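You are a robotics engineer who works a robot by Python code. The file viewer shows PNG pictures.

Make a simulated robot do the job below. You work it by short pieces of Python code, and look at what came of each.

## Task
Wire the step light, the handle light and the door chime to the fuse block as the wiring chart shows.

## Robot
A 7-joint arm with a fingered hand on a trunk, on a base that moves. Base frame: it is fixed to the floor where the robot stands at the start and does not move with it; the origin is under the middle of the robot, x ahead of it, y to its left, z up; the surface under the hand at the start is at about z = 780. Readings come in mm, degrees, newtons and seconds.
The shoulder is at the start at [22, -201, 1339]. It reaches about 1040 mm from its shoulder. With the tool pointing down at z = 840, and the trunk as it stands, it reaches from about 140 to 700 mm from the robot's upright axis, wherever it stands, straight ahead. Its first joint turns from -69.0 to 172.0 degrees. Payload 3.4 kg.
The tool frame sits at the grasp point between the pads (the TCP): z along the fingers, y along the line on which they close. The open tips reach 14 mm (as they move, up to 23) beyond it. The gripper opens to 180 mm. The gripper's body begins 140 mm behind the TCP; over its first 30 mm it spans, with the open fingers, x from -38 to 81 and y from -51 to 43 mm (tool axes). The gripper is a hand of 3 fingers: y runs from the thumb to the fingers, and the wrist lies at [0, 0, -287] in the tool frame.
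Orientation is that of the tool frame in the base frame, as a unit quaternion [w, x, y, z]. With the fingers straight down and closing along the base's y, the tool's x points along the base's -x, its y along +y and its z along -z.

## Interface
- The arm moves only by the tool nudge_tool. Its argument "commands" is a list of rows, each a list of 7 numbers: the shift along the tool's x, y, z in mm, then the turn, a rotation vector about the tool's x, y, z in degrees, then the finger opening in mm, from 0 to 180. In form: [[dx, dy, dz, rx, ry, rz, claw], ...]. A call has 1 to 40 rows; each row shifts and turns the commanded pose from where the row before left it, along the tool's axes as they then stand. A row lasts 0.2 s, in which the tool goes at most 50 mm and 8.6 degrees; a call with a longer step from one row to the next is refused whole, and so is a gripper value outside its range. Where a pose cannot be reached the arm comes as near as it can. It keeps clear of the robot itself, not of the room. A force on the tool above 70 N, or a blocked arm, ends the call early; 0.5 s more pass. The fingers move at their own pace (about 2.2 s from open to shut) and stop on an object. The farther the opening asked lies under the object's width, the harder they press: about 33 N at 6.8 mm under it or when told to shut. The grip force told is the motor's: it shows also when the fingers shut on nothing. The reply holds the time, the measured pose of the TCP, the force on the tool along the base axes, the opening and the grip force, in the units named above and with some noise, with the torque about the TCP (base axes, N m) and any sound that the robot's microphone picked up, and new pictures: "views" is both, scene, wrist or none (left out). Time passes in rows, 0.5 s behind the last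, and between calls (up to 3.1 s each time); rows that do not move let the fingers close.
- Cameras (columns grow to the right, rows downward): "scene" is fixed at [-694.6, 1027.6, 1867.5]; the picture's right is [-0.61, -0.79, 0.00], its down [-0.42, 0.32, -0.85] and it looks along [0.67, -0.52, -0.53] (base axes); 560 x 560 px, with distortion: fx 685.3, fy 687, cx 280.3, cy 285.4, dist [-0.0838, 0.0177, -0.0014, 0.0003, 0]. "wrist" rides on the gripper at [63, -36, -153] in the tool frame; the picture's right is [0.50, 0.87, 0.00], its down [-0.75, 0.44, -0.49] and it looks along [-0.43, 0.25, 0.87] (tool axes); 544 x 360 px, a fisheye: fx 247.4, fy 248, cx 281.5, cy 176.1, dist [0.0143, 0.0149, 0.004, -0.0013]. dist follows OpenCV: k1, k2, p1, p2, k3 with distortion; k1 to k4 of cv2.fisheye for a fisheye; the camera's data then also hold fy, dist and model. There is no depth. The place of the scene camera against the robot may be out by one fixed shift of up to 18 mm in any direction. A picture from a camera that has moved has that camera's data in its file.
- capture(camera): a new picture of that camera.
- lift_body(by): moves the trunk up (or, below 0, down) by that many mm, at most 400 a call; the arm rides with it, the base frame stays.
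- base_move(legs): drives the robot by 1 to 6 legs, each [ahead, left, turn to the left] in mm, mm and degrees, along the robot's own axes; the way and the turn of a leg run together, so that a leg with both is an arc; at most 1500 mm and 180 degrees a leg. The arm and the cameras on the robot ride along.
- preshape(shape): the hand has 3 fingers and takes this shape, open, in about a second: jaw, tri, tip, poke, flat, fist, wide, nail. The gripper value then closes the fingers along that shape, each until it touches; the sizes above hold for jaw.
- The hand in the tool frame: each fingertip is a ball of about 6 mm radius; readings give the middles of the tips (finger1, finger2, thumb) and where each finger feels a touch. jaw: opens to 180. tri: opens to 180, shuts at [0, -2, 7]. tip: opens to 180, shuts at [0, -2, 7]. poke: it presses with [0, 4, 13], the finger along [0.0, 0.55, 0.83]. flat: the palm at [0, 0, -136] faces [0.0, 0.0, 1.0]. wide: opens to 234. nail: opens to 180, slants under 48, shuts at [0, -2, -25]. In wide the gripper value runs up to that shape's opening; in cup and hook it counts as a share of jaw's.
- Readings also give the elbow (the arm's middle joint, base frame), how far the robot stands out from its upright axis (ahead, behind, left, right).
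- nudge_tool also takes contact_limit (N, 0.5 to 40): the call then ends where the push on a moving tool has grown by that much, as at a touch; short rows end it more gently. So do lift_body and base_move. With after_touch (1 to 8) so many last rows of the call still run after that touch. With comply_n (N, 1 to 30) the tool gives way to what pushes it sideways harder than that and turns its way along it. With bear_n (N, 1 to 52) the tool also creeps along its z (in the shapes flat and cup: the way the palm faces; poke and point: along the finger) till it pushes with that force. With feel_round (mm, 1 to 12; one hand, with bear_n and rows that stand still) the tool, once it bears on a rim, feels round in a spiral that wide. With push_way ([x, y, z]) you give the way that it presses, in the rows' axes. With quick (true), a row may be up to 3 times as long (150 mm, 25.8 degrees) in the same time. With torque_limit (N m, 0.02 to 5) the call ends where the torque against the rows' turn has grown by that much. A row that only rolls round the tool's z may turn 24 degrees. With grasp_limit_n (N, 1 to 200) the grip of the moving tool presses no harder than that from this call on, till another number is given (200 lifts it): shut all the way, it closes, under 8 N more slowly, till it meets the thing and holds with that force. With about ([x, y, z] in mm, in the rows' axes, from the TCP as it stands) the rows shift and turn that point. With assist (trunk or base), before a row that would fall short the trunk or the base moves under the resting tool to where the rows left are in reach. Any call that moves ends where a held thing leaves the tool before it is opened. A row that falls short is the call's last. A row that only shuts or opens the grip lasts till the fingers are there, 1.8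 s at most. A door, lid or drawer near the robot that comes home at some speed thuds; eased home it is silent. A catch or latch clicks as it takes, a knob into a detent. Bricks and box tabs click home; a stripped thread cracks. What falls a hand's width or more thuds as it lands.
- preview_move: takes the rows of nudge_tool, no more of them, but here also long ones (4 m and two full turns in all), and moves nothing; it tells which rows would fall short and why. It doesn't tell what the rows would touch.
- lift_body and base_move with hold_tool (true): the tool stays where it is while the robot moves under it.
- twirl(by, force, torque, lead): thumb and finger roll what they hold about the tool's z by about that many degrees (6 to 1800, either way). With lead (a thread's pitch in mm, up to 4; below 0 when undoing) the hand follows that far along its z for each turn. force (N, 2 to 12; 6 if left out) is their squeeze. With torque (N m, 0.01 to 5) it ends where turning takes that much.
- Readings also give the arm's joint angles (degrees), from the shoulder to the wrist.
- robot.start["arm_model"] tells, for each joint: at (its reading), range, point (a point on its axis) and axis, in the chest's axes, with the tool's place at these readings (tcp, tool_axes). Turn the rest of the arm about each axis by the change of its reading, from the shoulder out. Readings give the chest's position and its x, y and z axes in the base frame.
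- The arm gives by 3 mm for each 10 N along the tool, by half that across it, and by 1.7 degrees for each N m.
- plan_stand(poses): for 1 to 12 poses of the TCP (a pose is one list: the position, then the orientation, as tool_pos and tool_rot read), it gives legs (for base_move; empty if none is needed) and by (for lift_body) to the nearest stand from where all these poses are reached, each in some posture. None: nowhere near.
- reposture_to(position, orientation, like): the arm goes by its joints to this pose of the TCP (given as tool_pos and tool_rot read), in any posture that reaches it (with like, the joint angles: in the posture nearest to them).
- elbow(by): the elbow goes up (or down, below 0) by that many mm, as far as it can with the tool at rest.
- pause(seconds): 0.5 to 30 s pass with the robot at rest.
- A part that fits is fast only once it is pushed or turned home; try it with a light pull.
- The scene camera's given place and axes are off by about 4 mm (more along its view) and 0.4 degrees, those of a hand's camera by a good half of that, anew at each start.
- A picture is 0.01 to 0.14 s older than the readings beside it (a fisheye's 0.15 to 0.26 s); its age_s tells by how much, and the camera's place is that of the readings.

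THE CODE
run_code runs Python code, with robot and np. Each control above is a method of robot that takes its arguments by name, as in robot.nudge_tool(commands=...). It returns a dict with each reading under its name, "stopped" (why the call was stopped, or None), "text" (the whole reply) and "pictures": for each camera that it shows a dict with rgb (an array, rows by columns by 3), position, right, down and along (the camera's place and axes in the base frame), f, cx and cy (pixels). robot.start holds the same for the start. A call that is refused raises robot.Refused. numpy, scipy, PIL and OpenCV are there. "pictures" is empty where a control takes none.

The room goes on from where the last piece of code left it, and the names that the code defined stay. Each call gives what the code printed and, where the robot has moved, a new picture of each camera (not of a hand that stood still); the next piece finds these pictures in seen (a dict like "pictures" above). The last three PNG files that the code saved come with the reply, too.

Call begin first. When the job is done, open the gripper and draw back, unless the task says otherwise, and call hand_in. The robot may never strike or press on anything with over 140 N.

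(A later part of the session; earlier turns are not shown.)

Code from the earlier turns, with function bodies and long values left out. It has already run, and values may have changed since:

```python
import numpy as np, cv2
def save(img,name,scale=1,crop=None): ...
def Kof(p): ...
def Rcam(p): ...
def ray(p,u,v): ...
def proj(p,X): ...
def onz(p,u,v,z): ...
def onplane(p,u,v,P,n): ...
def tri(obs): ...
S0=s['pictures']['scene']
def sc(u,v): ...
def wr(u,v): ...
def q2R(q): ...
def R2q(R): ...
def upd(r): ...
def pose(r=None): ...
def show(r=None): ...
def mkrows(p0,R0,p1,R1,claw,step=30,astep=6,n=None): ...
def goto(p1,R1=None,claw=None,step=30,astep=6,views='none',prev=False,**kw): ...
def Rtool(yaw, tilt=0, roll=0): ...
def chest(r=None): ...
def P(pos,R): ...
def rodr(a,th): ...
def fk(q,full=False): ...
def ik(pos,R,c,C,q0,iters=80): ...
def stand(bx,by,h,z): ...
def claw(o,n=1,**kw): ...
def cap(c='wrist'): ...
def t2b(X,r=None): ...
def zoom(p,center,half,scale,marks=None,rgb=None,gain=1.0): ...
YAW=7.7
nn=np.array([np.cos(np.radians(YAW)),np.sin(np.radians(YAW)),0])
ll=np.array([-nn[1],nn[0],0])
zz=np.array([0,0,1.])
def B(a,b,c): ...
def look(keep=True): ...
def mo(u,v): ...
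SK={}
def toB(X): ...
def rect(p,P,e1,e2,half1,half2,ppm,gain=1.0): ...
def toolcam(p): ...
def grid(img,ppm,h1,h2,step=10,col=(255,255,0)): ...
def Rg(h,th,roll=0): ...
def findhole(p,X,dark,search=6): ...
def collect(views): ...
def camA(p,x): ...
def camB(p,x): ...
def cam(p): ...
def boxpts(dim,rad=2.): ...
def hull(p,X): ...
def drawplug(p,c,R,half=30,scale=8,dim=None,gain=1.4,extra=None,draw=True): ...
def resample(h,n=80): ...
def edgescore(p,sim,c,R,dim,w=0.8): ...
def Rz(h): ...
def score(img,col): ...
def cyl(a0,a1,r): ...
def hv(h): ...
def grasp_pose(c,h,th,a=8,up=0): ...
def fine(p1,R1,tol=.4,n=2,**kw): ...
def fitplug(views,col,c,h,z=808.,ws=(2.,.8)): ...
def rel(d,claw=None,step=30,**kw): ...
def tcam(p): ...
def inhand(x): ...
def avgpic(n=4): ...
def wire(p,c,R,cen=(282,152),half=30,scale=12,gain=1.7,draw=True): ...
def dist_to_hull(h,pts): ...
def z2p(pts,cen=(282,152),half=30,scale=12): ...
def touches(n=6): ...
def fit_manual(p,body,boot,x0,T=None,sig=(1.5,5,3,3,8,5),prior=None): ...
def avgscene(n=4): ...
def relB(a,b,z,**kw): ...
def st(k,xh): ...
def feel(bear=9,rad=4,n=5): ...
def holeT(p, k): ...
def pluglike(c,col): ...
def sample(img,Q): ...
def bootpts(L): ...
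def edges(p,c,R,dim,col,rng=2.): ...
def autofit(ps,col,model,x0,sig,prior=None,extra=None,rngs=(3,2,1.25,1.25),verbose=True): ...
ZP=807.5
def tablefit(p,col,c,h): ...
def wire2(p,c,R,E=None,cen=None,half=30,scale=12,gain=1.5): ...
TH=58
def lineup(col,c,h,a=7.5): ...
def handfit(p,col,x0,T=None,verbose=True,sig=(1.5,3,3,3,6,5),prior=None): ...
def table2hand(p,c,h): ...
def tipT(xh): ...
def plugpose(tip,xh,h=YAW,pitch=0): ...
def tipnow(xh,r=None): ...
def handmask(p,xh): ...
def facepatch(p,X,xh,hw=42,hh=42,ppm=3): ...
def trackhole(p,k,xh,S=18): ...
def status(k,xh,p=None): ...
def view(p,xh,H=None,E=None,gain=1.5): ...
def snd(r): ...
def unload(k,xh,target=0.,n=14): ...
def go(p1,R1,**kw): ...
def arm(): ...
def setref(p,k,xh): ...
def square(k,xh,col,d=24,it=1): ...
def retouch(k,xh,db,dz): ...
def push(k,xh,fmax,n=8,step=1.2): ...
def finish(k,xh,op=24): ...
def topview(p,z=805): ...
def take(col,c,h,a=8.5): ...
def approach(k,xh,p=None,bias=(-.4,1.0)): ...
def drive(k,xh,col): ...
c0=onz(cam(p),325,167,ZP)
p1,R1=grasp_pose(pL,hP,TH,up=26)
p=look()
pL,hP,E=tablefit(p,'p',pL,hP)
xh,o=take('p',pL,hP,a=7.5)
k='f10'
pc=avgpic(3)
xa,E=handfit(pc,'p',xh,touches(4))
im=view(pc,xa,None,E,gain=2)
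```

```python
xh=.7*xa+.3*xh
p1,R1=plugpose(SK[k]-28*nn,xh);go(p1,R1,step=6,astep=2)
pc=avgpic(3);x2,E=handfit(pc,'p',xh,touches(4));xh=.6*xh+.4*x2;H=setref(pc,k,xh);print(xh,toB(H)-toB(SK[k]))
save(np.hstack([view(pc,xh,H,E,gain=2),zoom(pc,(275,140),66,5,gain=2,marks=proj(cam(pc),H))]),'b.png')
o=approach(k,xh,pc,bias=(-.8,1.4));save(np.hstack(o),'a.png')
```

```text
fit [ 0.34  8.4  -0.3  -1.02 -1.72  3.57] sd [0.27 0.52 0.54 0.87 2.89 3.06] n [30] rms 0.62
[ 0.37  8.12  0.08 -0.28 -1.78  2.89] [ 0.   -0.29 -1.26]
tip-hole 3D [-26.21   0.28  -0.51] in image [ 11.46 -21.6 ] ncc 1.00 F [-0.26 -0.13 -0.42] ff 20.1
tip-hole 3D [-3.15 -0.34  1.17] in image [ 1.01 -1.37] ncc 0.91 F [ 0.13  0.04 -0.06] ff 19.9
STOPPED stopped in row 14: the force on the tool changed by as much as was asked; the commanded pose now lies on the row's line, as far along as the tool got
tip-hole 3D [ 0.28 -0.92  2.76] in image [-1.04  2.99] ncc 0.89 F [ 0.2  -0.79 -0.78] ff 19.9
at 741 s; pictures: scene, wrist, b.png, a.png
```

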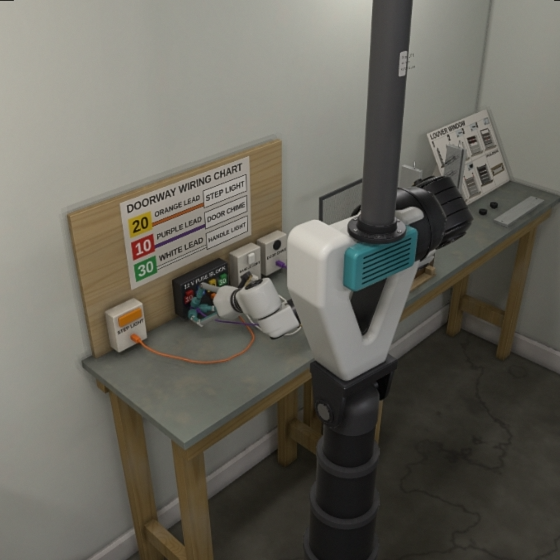

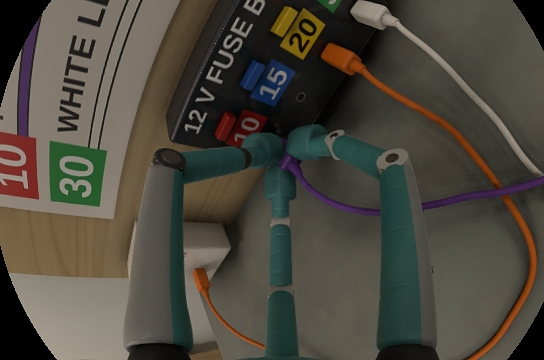

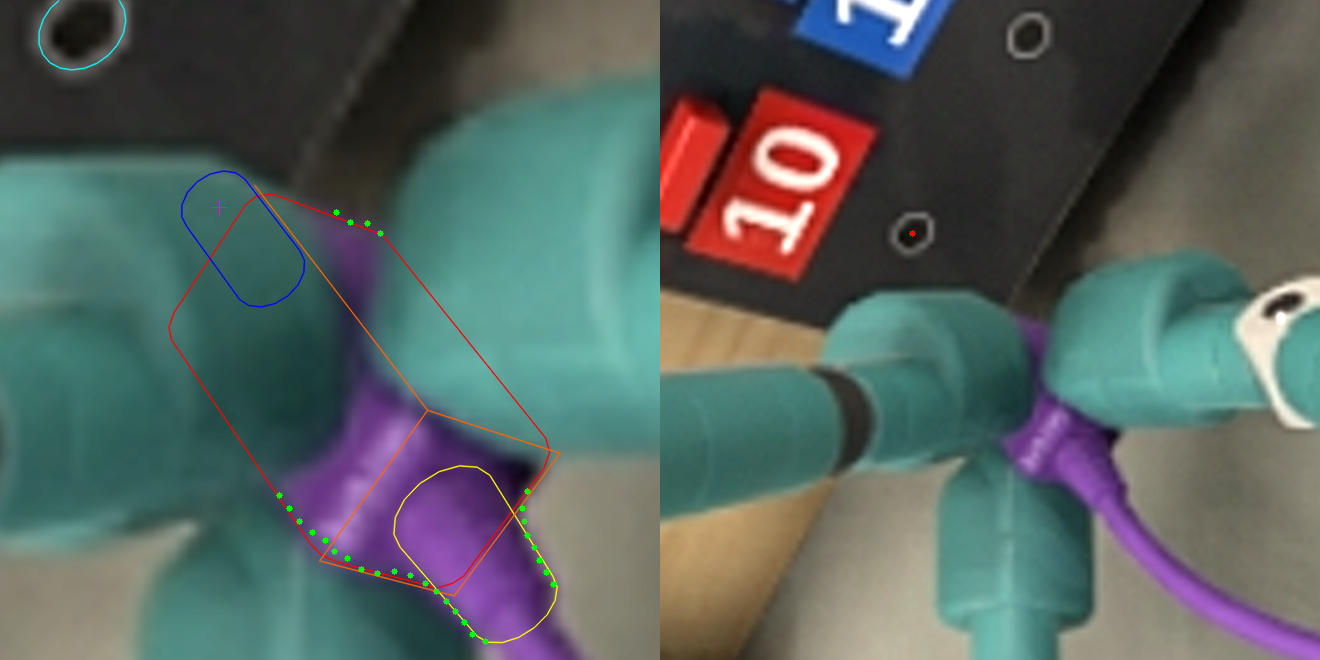

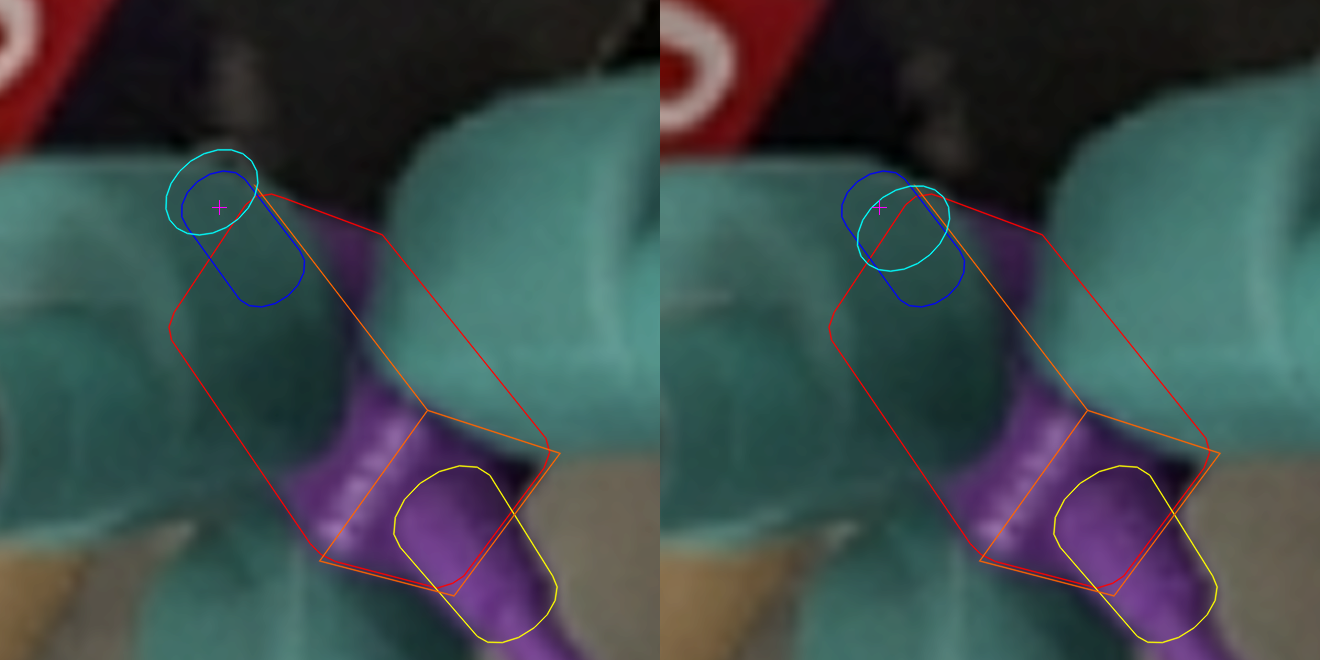

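```python
relB(0,-.5,-.4);p,H,d3,di,F,sn=push(k,xh,4.)
x2,o=drive(k,xh,'p');save(np.hstack(o),'a.png')
```

```text
tip-hole 3D [ 1.21 -0.66  1.88] in image [-1.18  2.86] ncc 0.88 F [-0.21 -0.31  0.18] ff 19.8
tip-hole 3D [ 1.48 -0.99  1.45] in image [-1.62  2.64] ncc 0.89 F [-2.75  0.41  0.7 ] ff 20.1
tip-hole 3D [ 1.32 -1.23  1.8 ] in image [-1.79  2.87] ncc 0.90 F [-3.24  0.37  0.59] ff 20.1
tip-hole 3D [ 1.77 -0.97  1.82] in image [-1.72  3.24] ncc 0.89 F [-3.63 -0.77  0.8 ] ff 20.1
tip-hole 3D [ 2.66 -0.94  1.65] in image [-2.07  3.78] ncc 0.88 F [-5.47 -0.09  0.97] ff 20.4
tip-hole 3D [ 2.66 -0.94  1.66] in image [-2.07  3.8 ] ncc 0.88 F [-5.78 -0.06  0.89] ff 19.8
tip-hole 3D [ 3.23 -1.12  2.46] in image [-2.5   5.07] ncc 0.87 F [-5.59  0.18  0.9 ] ff 20.1
tip-hole 3D [ 2.96 -1.74  2.83] in image [-3.01  5.22] ncc 0.88 F [-7.08  0.06  0.74] ff 20.3
tip-hole 3D [ 3.51 -1.49  2.72] in image [-2.99  5.55] ncc 0.87 F [-8.68  0.13  1.19] ff 20.0
fit [ 0.17  6.81  0.88 -0.12  1.13  6.51] sd [0.25 0.45 0.48 0.82 2.25 2.31] n [32] rms 0.59
tip-hole 3D [ 3.51 -1.49  2.73] in image [-2.99  5.56] ncc 0.88 F [-7.85  0.24  1.21] ff 20.1
tip-hole 3D [ 5.13 -0.82  1.74] in image [-3.01  5.89] ncc 0.86 F [-8.87 -0.13  1.22] ff 20.0
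tip-hole 3D [ 6.03 -0.68  1.53] in image [-3.27  6.44] ncc 0.85 F [-11.08   0.02   1.44] ff 19.9
tip-hole 3D [ 5.61 -1.09  2.96] in image [-3.52  7.51] ncc 0.84 F [-11.58   0.09   2.33] ff 20.2
   >> heard: snap
tip-hole 3D [ 8.88 -0.7   1.86] in image [-4.54  9.05] ncc 0.85 F [-9.12  0.86  1.31] ff 19.4
tip-hole 3D [ 8.72 -0.91  2.49] in image [-4.67  9.57] ncc 0.84 F [-8.85  0.53  1.45] ff 20.6
tip-hole 3D [ 9.95 -0.6   1.63] in image [-4.89  9.71] ncc 0.85 F [-10.39   0.45   1.55] ff 20.0
tip-hole 3D [10.25 -0.57  1.67] in image [-4.95 10.01] ncc 0.85 F [-11.53   0.02   1.59] ff 20.2
tip-hole 3D [ 9.73 -0.94  2.01] in image [-5.09  9.93] ncc 0.86 F [-13.05   0.67   1.32] ff 20.2
tip-hole 3D [ 9.93 -0.77  1.97] in image [-5.04 10.11] ncc 0.86 F [-14.86  -0.7    1.96] ff 20.1
fit [-0.46  5.16 -0.21 -0.69 -0.44  5.71] sd [0.27 0.5  0.49 0.85 2.85 2.67] n [30] rms 0.47
tip-hole 3D [ 6.98 -1.76  2.12] in image [-4.77  7.95] ncc 0.86 F [-14.86  -0.7    1.96] ff 20.1
at 771 s; pictures: scene, wrist, a.png
```

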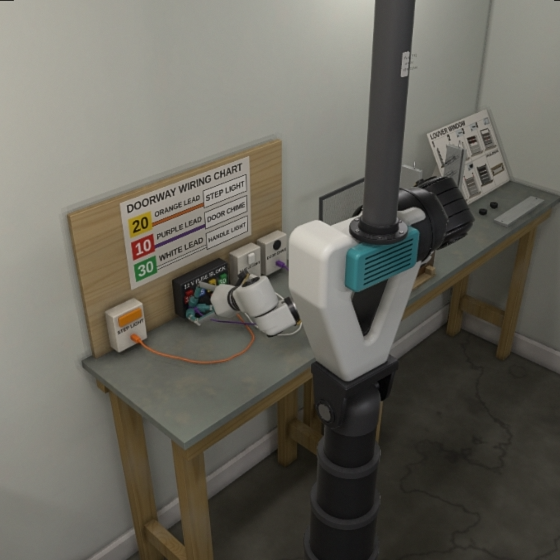

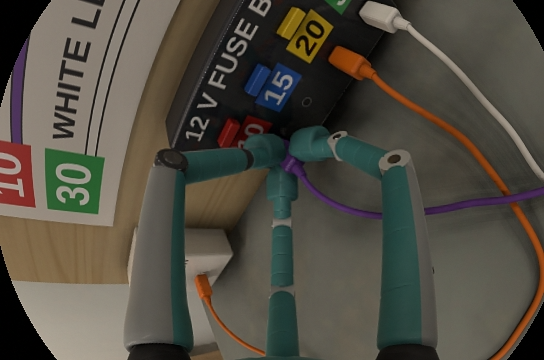

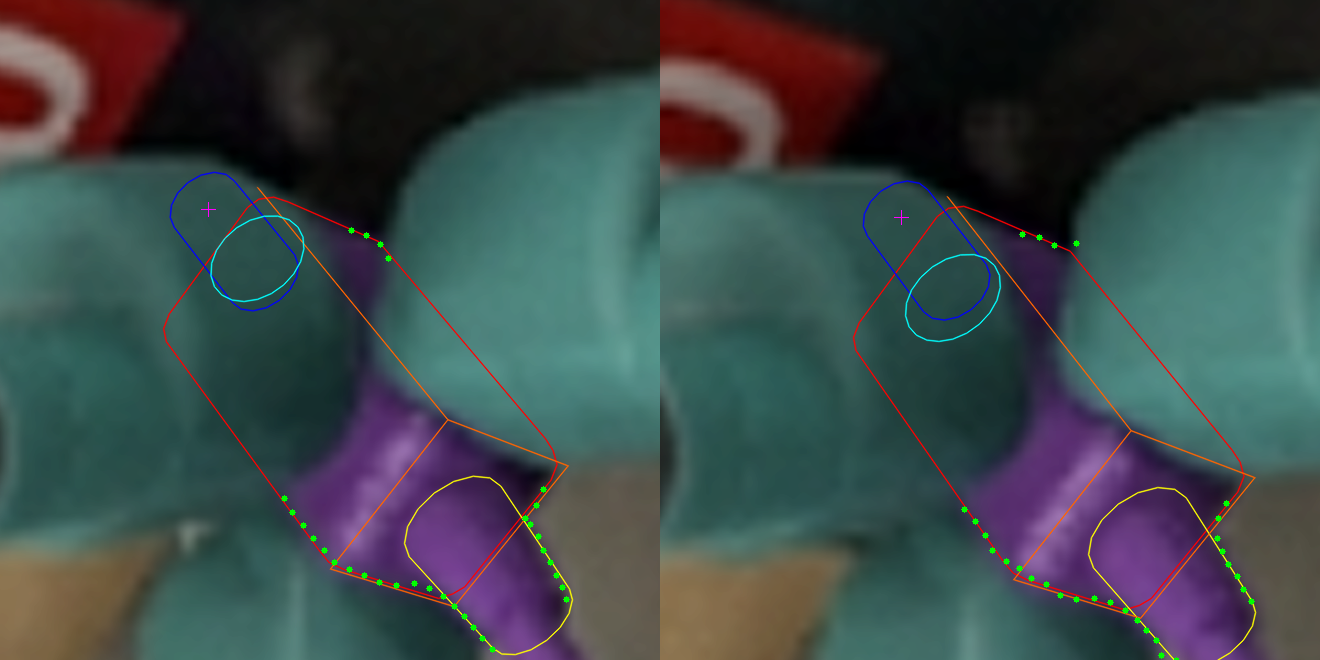

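```python
o=finish(k,x2,24);save(np.hstack(o),'b.png')
go(B(-100,330,90),Rg(YAW,30),claw=70,step=15)
ims={}
for b,ks in ((450,['step']),(260,['f10']),(170,['f20','f30']),(40,['handle']),(-65,['chime'])):
    r=go(B(-75,b,70),Rg(YAW,15),claw=70,step=20)
    if r is None: continue
    p=avgpic(2)
    for kk in ks: ims[kk]=grid(rect(cam(p),SK[kk]-18*nn+6.7*zz,-ll,-nn,20,35,8,gain=1.5 if kk[0]!='f' else 2.),8,20,35,100)
print(list(ims));l=list(ims.values());save(np.vstack([np.hstack(l[:3]),np.hstack(l[3:])]),'a.png');show()
```

```text
tip-hole 3D [ 6.98 -1.76  2.13] in image [-4.77  7.95] ncc 0.85 F [-15.01  -0.11   2.51] ff 19.5
tip-hole 3D [ 6.68 -1.79  2.27] in image [-4.64  7.82] ncc 0.85 F [-9.72 -0.43 -0.4 ] ff 20.4
tip-hole 3D [ 6.29 -1.82  2.44] in image [-4.51  7.63] ncc 0.85 F [-6.42  0.28 -1.11] ff 20.1
tip-hole 3D [ 6.14 -1.58  2.36] in image [-4.2  7.4] ncc 0.84 F [ 0.26  0.08 -1.89] ff 20.0
tip-hole 3D [ 5.74 -1.62  1.88] in image [-4.08  6.58] ncc 0.84 F [ 2.62  0.53 -0.78] ff 19.9
tip-hole 3D [ 6.15 -1.55  1.97] in image [-4.18  7.03] ncc 0.85 F [-1.02 -0.65 -1.61] ff 20.4
t 782.2 pos [646.0, 272.9, 856.3] rot [-0.371, 0.653, -0.571, 0.331] F [-0.1, -0.6, -0.2] T [0.0, 0.02, 0.04] open 24.0 ff 0.1 stopped None J [43.8, 35.9, -89.8, 94.4, -19.9, -54.0, -84.1]
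   mean force [-0.03, 0.06, 0.04]
['step', 'f10', 'f20', 'f30', 'handle', 'chime']
t 804.0 pos [638.3, -20.1, 915.3] rot [-0.098, 0.747, -0.651, 0.086] F [-0.5, -0.6, 0.4] T [-0.02, 0.02, -0.01] open 70.0 ff 0.1 stopped None J [60.5, 53.9, -69.7, 90.8, 65.6, -72.6, -152.1]
   mean force [0.22, 0.26, -0.16]
at 804 s; pictures: scene, wrist, b.png, a.png
```

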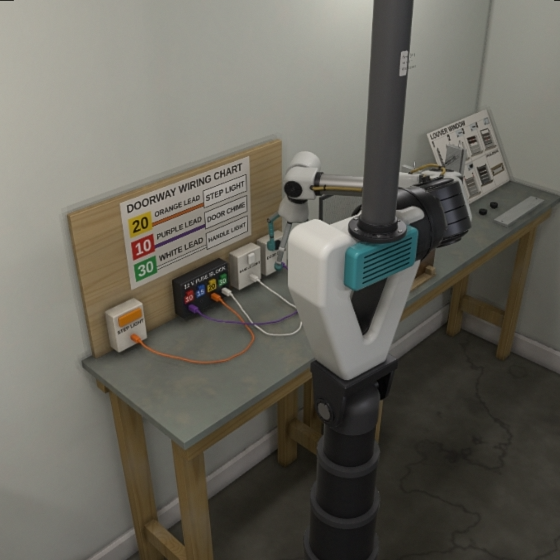

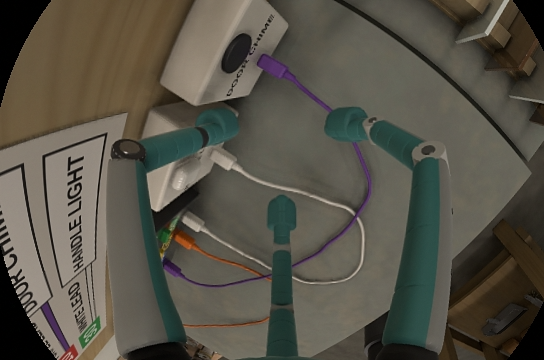

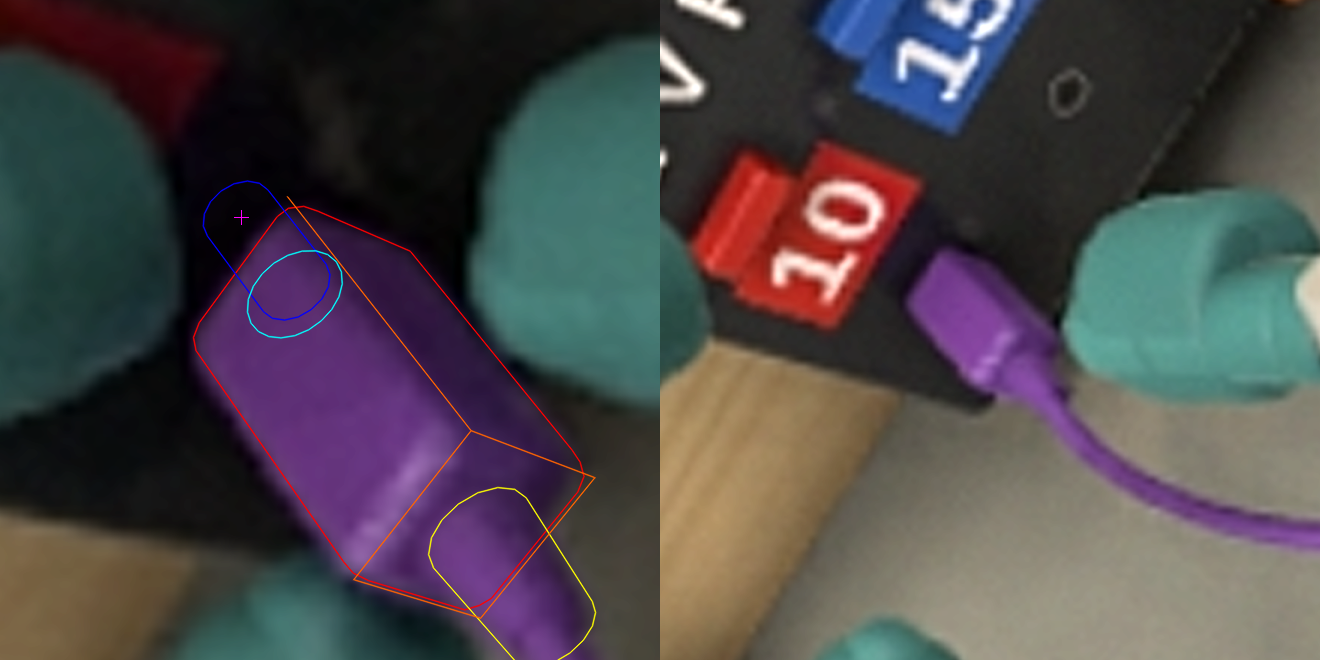

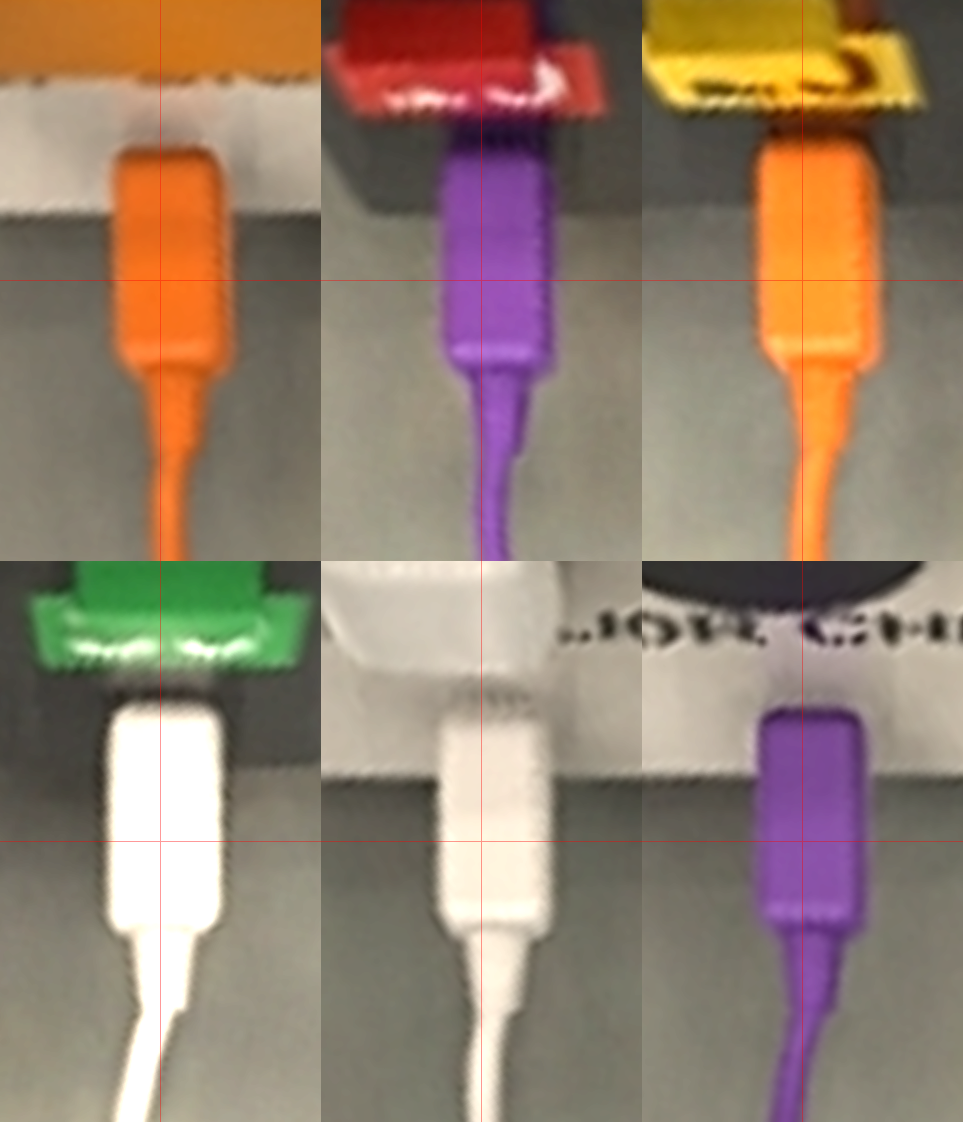

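```python
go(B(-170,60,130),Rg(YAW,25),claw=120,step=20)
go(B(-250,110,190),Rg(YAW,35),claw=180,step=20);claw(180,2);r=upd(robot.pause(seconds=3));show();snd(r)
p=look();save(cv2.rotate(p['rgb'],cv2.ROTATE_90_CLOCKWISE),'a.png',2.2)
ps=cap('scene');save(np.hstack([S0['rgb'][100:460,60:560],ps['rgb'][100:460,60:560]]),'b.png',1.5)
```

```text
PREVIEW: would fall short: row 4 (row 4: joint 4, 6 at its end (1 is at the shoulder); short by 15.0 mm and 1.0 degrees; another posture of the arm reaches the last pose; with assist the robot looks for a place from which the rows are in reach)
t 810.6 pos [526.0, 90.3, 975.8] rot [-0.163, 0.736, -0.643, 0.139] F [-0.8, -0.8, 0.4] T [-0.02, -0.01, 0.01] open 180.0 ff 0.0 stopped None J [54.2, 64.7, -70.3, 128.2, 49.6, -74.2, -123.3]
   mean force [-0.1, 0.14, 0.07]
at 811 s; pictures: scene, wrist, a.png, b.png
```

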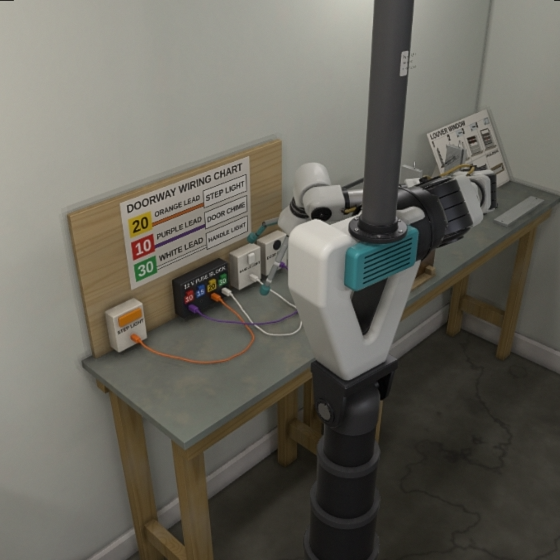

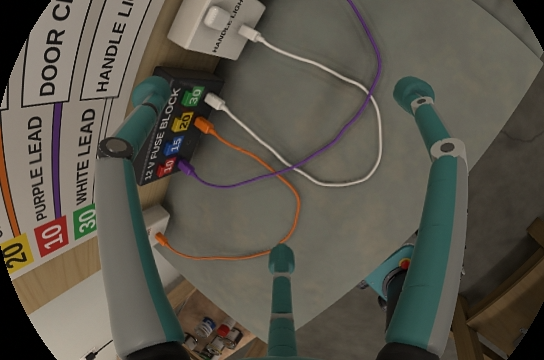

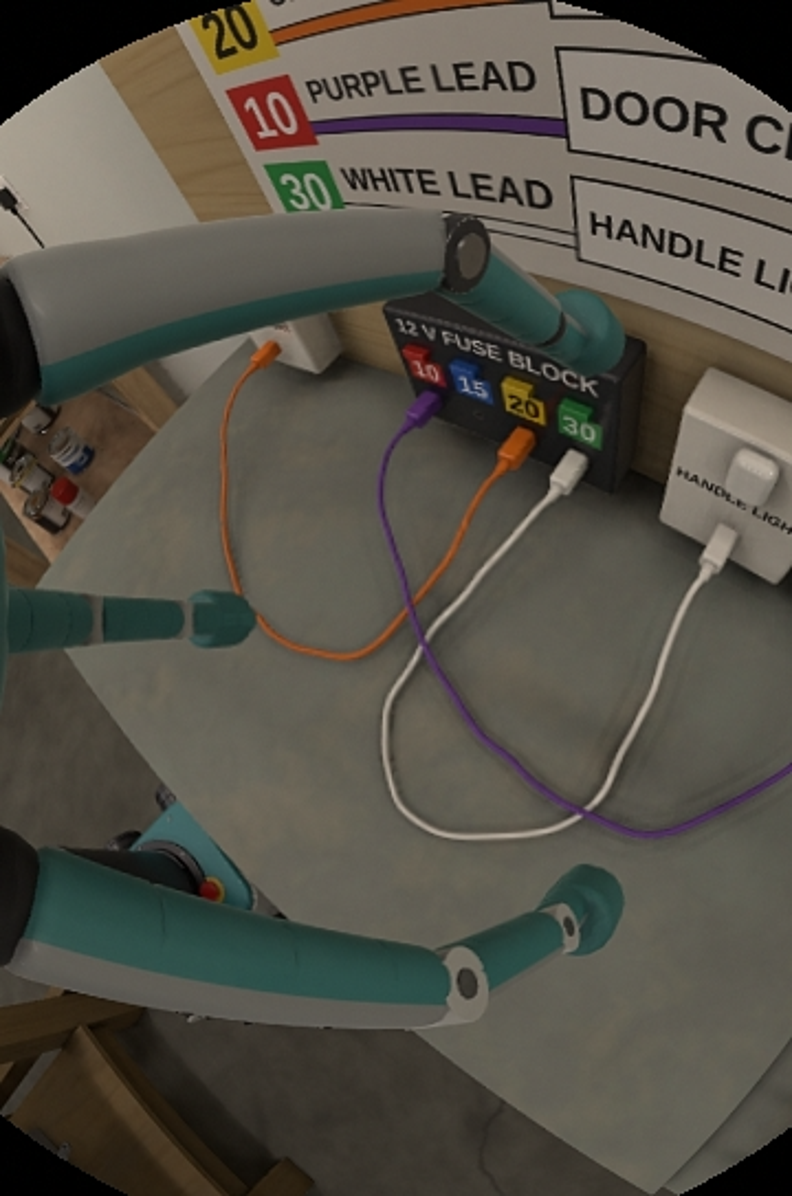

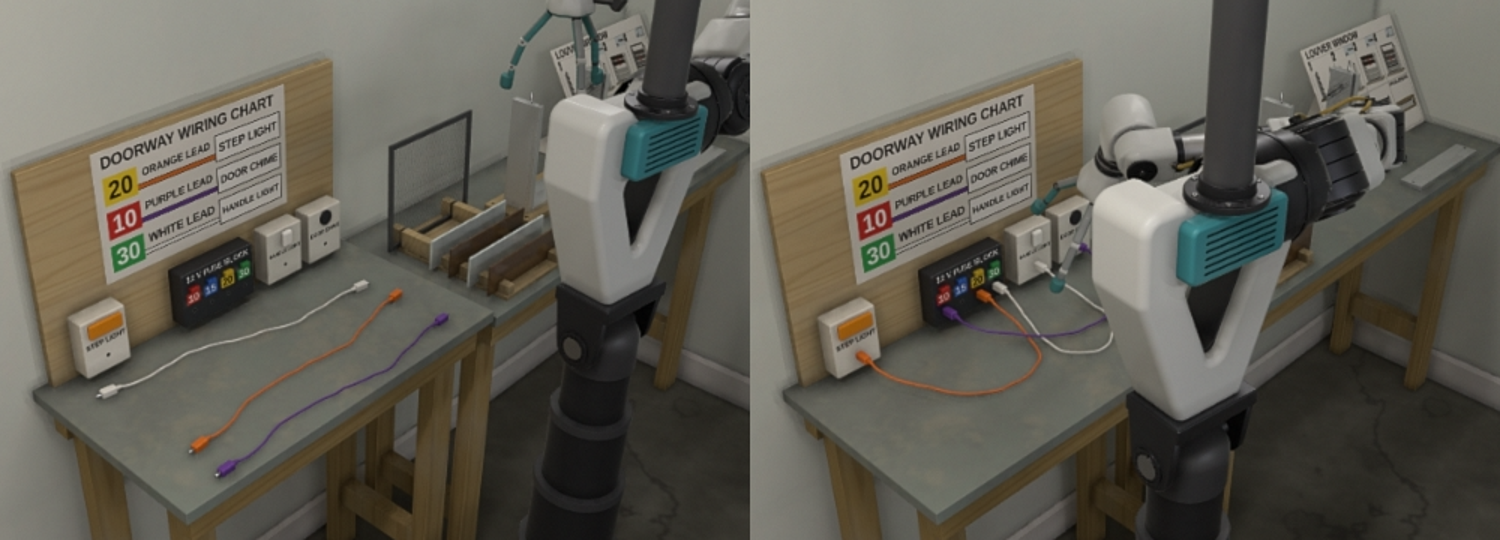

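```python
r=go(B(-215,-20,230),Rg(-25,5),claw=180,step=20,astep=4);r=upd(robot.pause(seconds=2));show();arm()
p=look();save(p['rgb'],'a.png',2)
```

```text
t 815.7 pos [493.4, 6.4, 1075.3] rot [0.026, -0.537, 0.842, -0.038] F [-0.3, -0.2, 0.2] T [0.02, -0.02, -0.01] open 180.0 ff 0.1 stopped None J [68.1, 64.3, -60.4, 118.7, 80.7, -101.6, -104.4]
   mean force [0.1, 0.07, -0.18]
elbow,mid,wrist,forearm end (a,b,z): [(-555, -167, 1280), (-452, -113, 1303), (-238, 1, 1362), (-283, 50, 1356)]
at 816 s; pictures: scene, wrist, a.png
```

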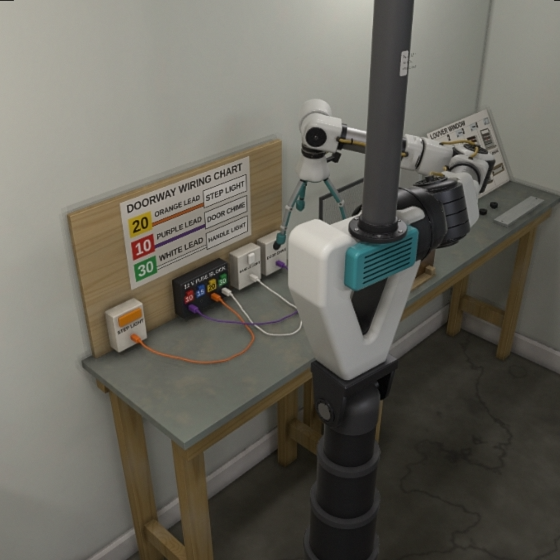

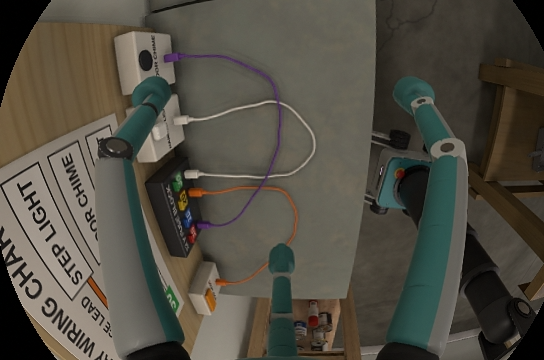

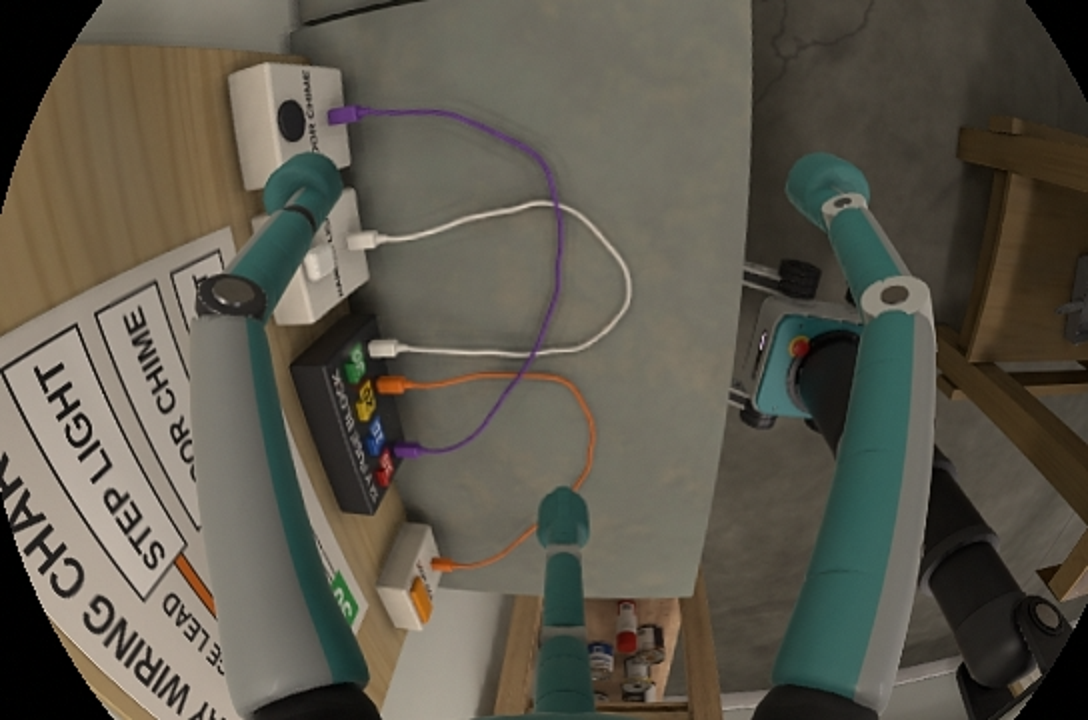

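Request:
hand_in()

```text
Handed in.
```

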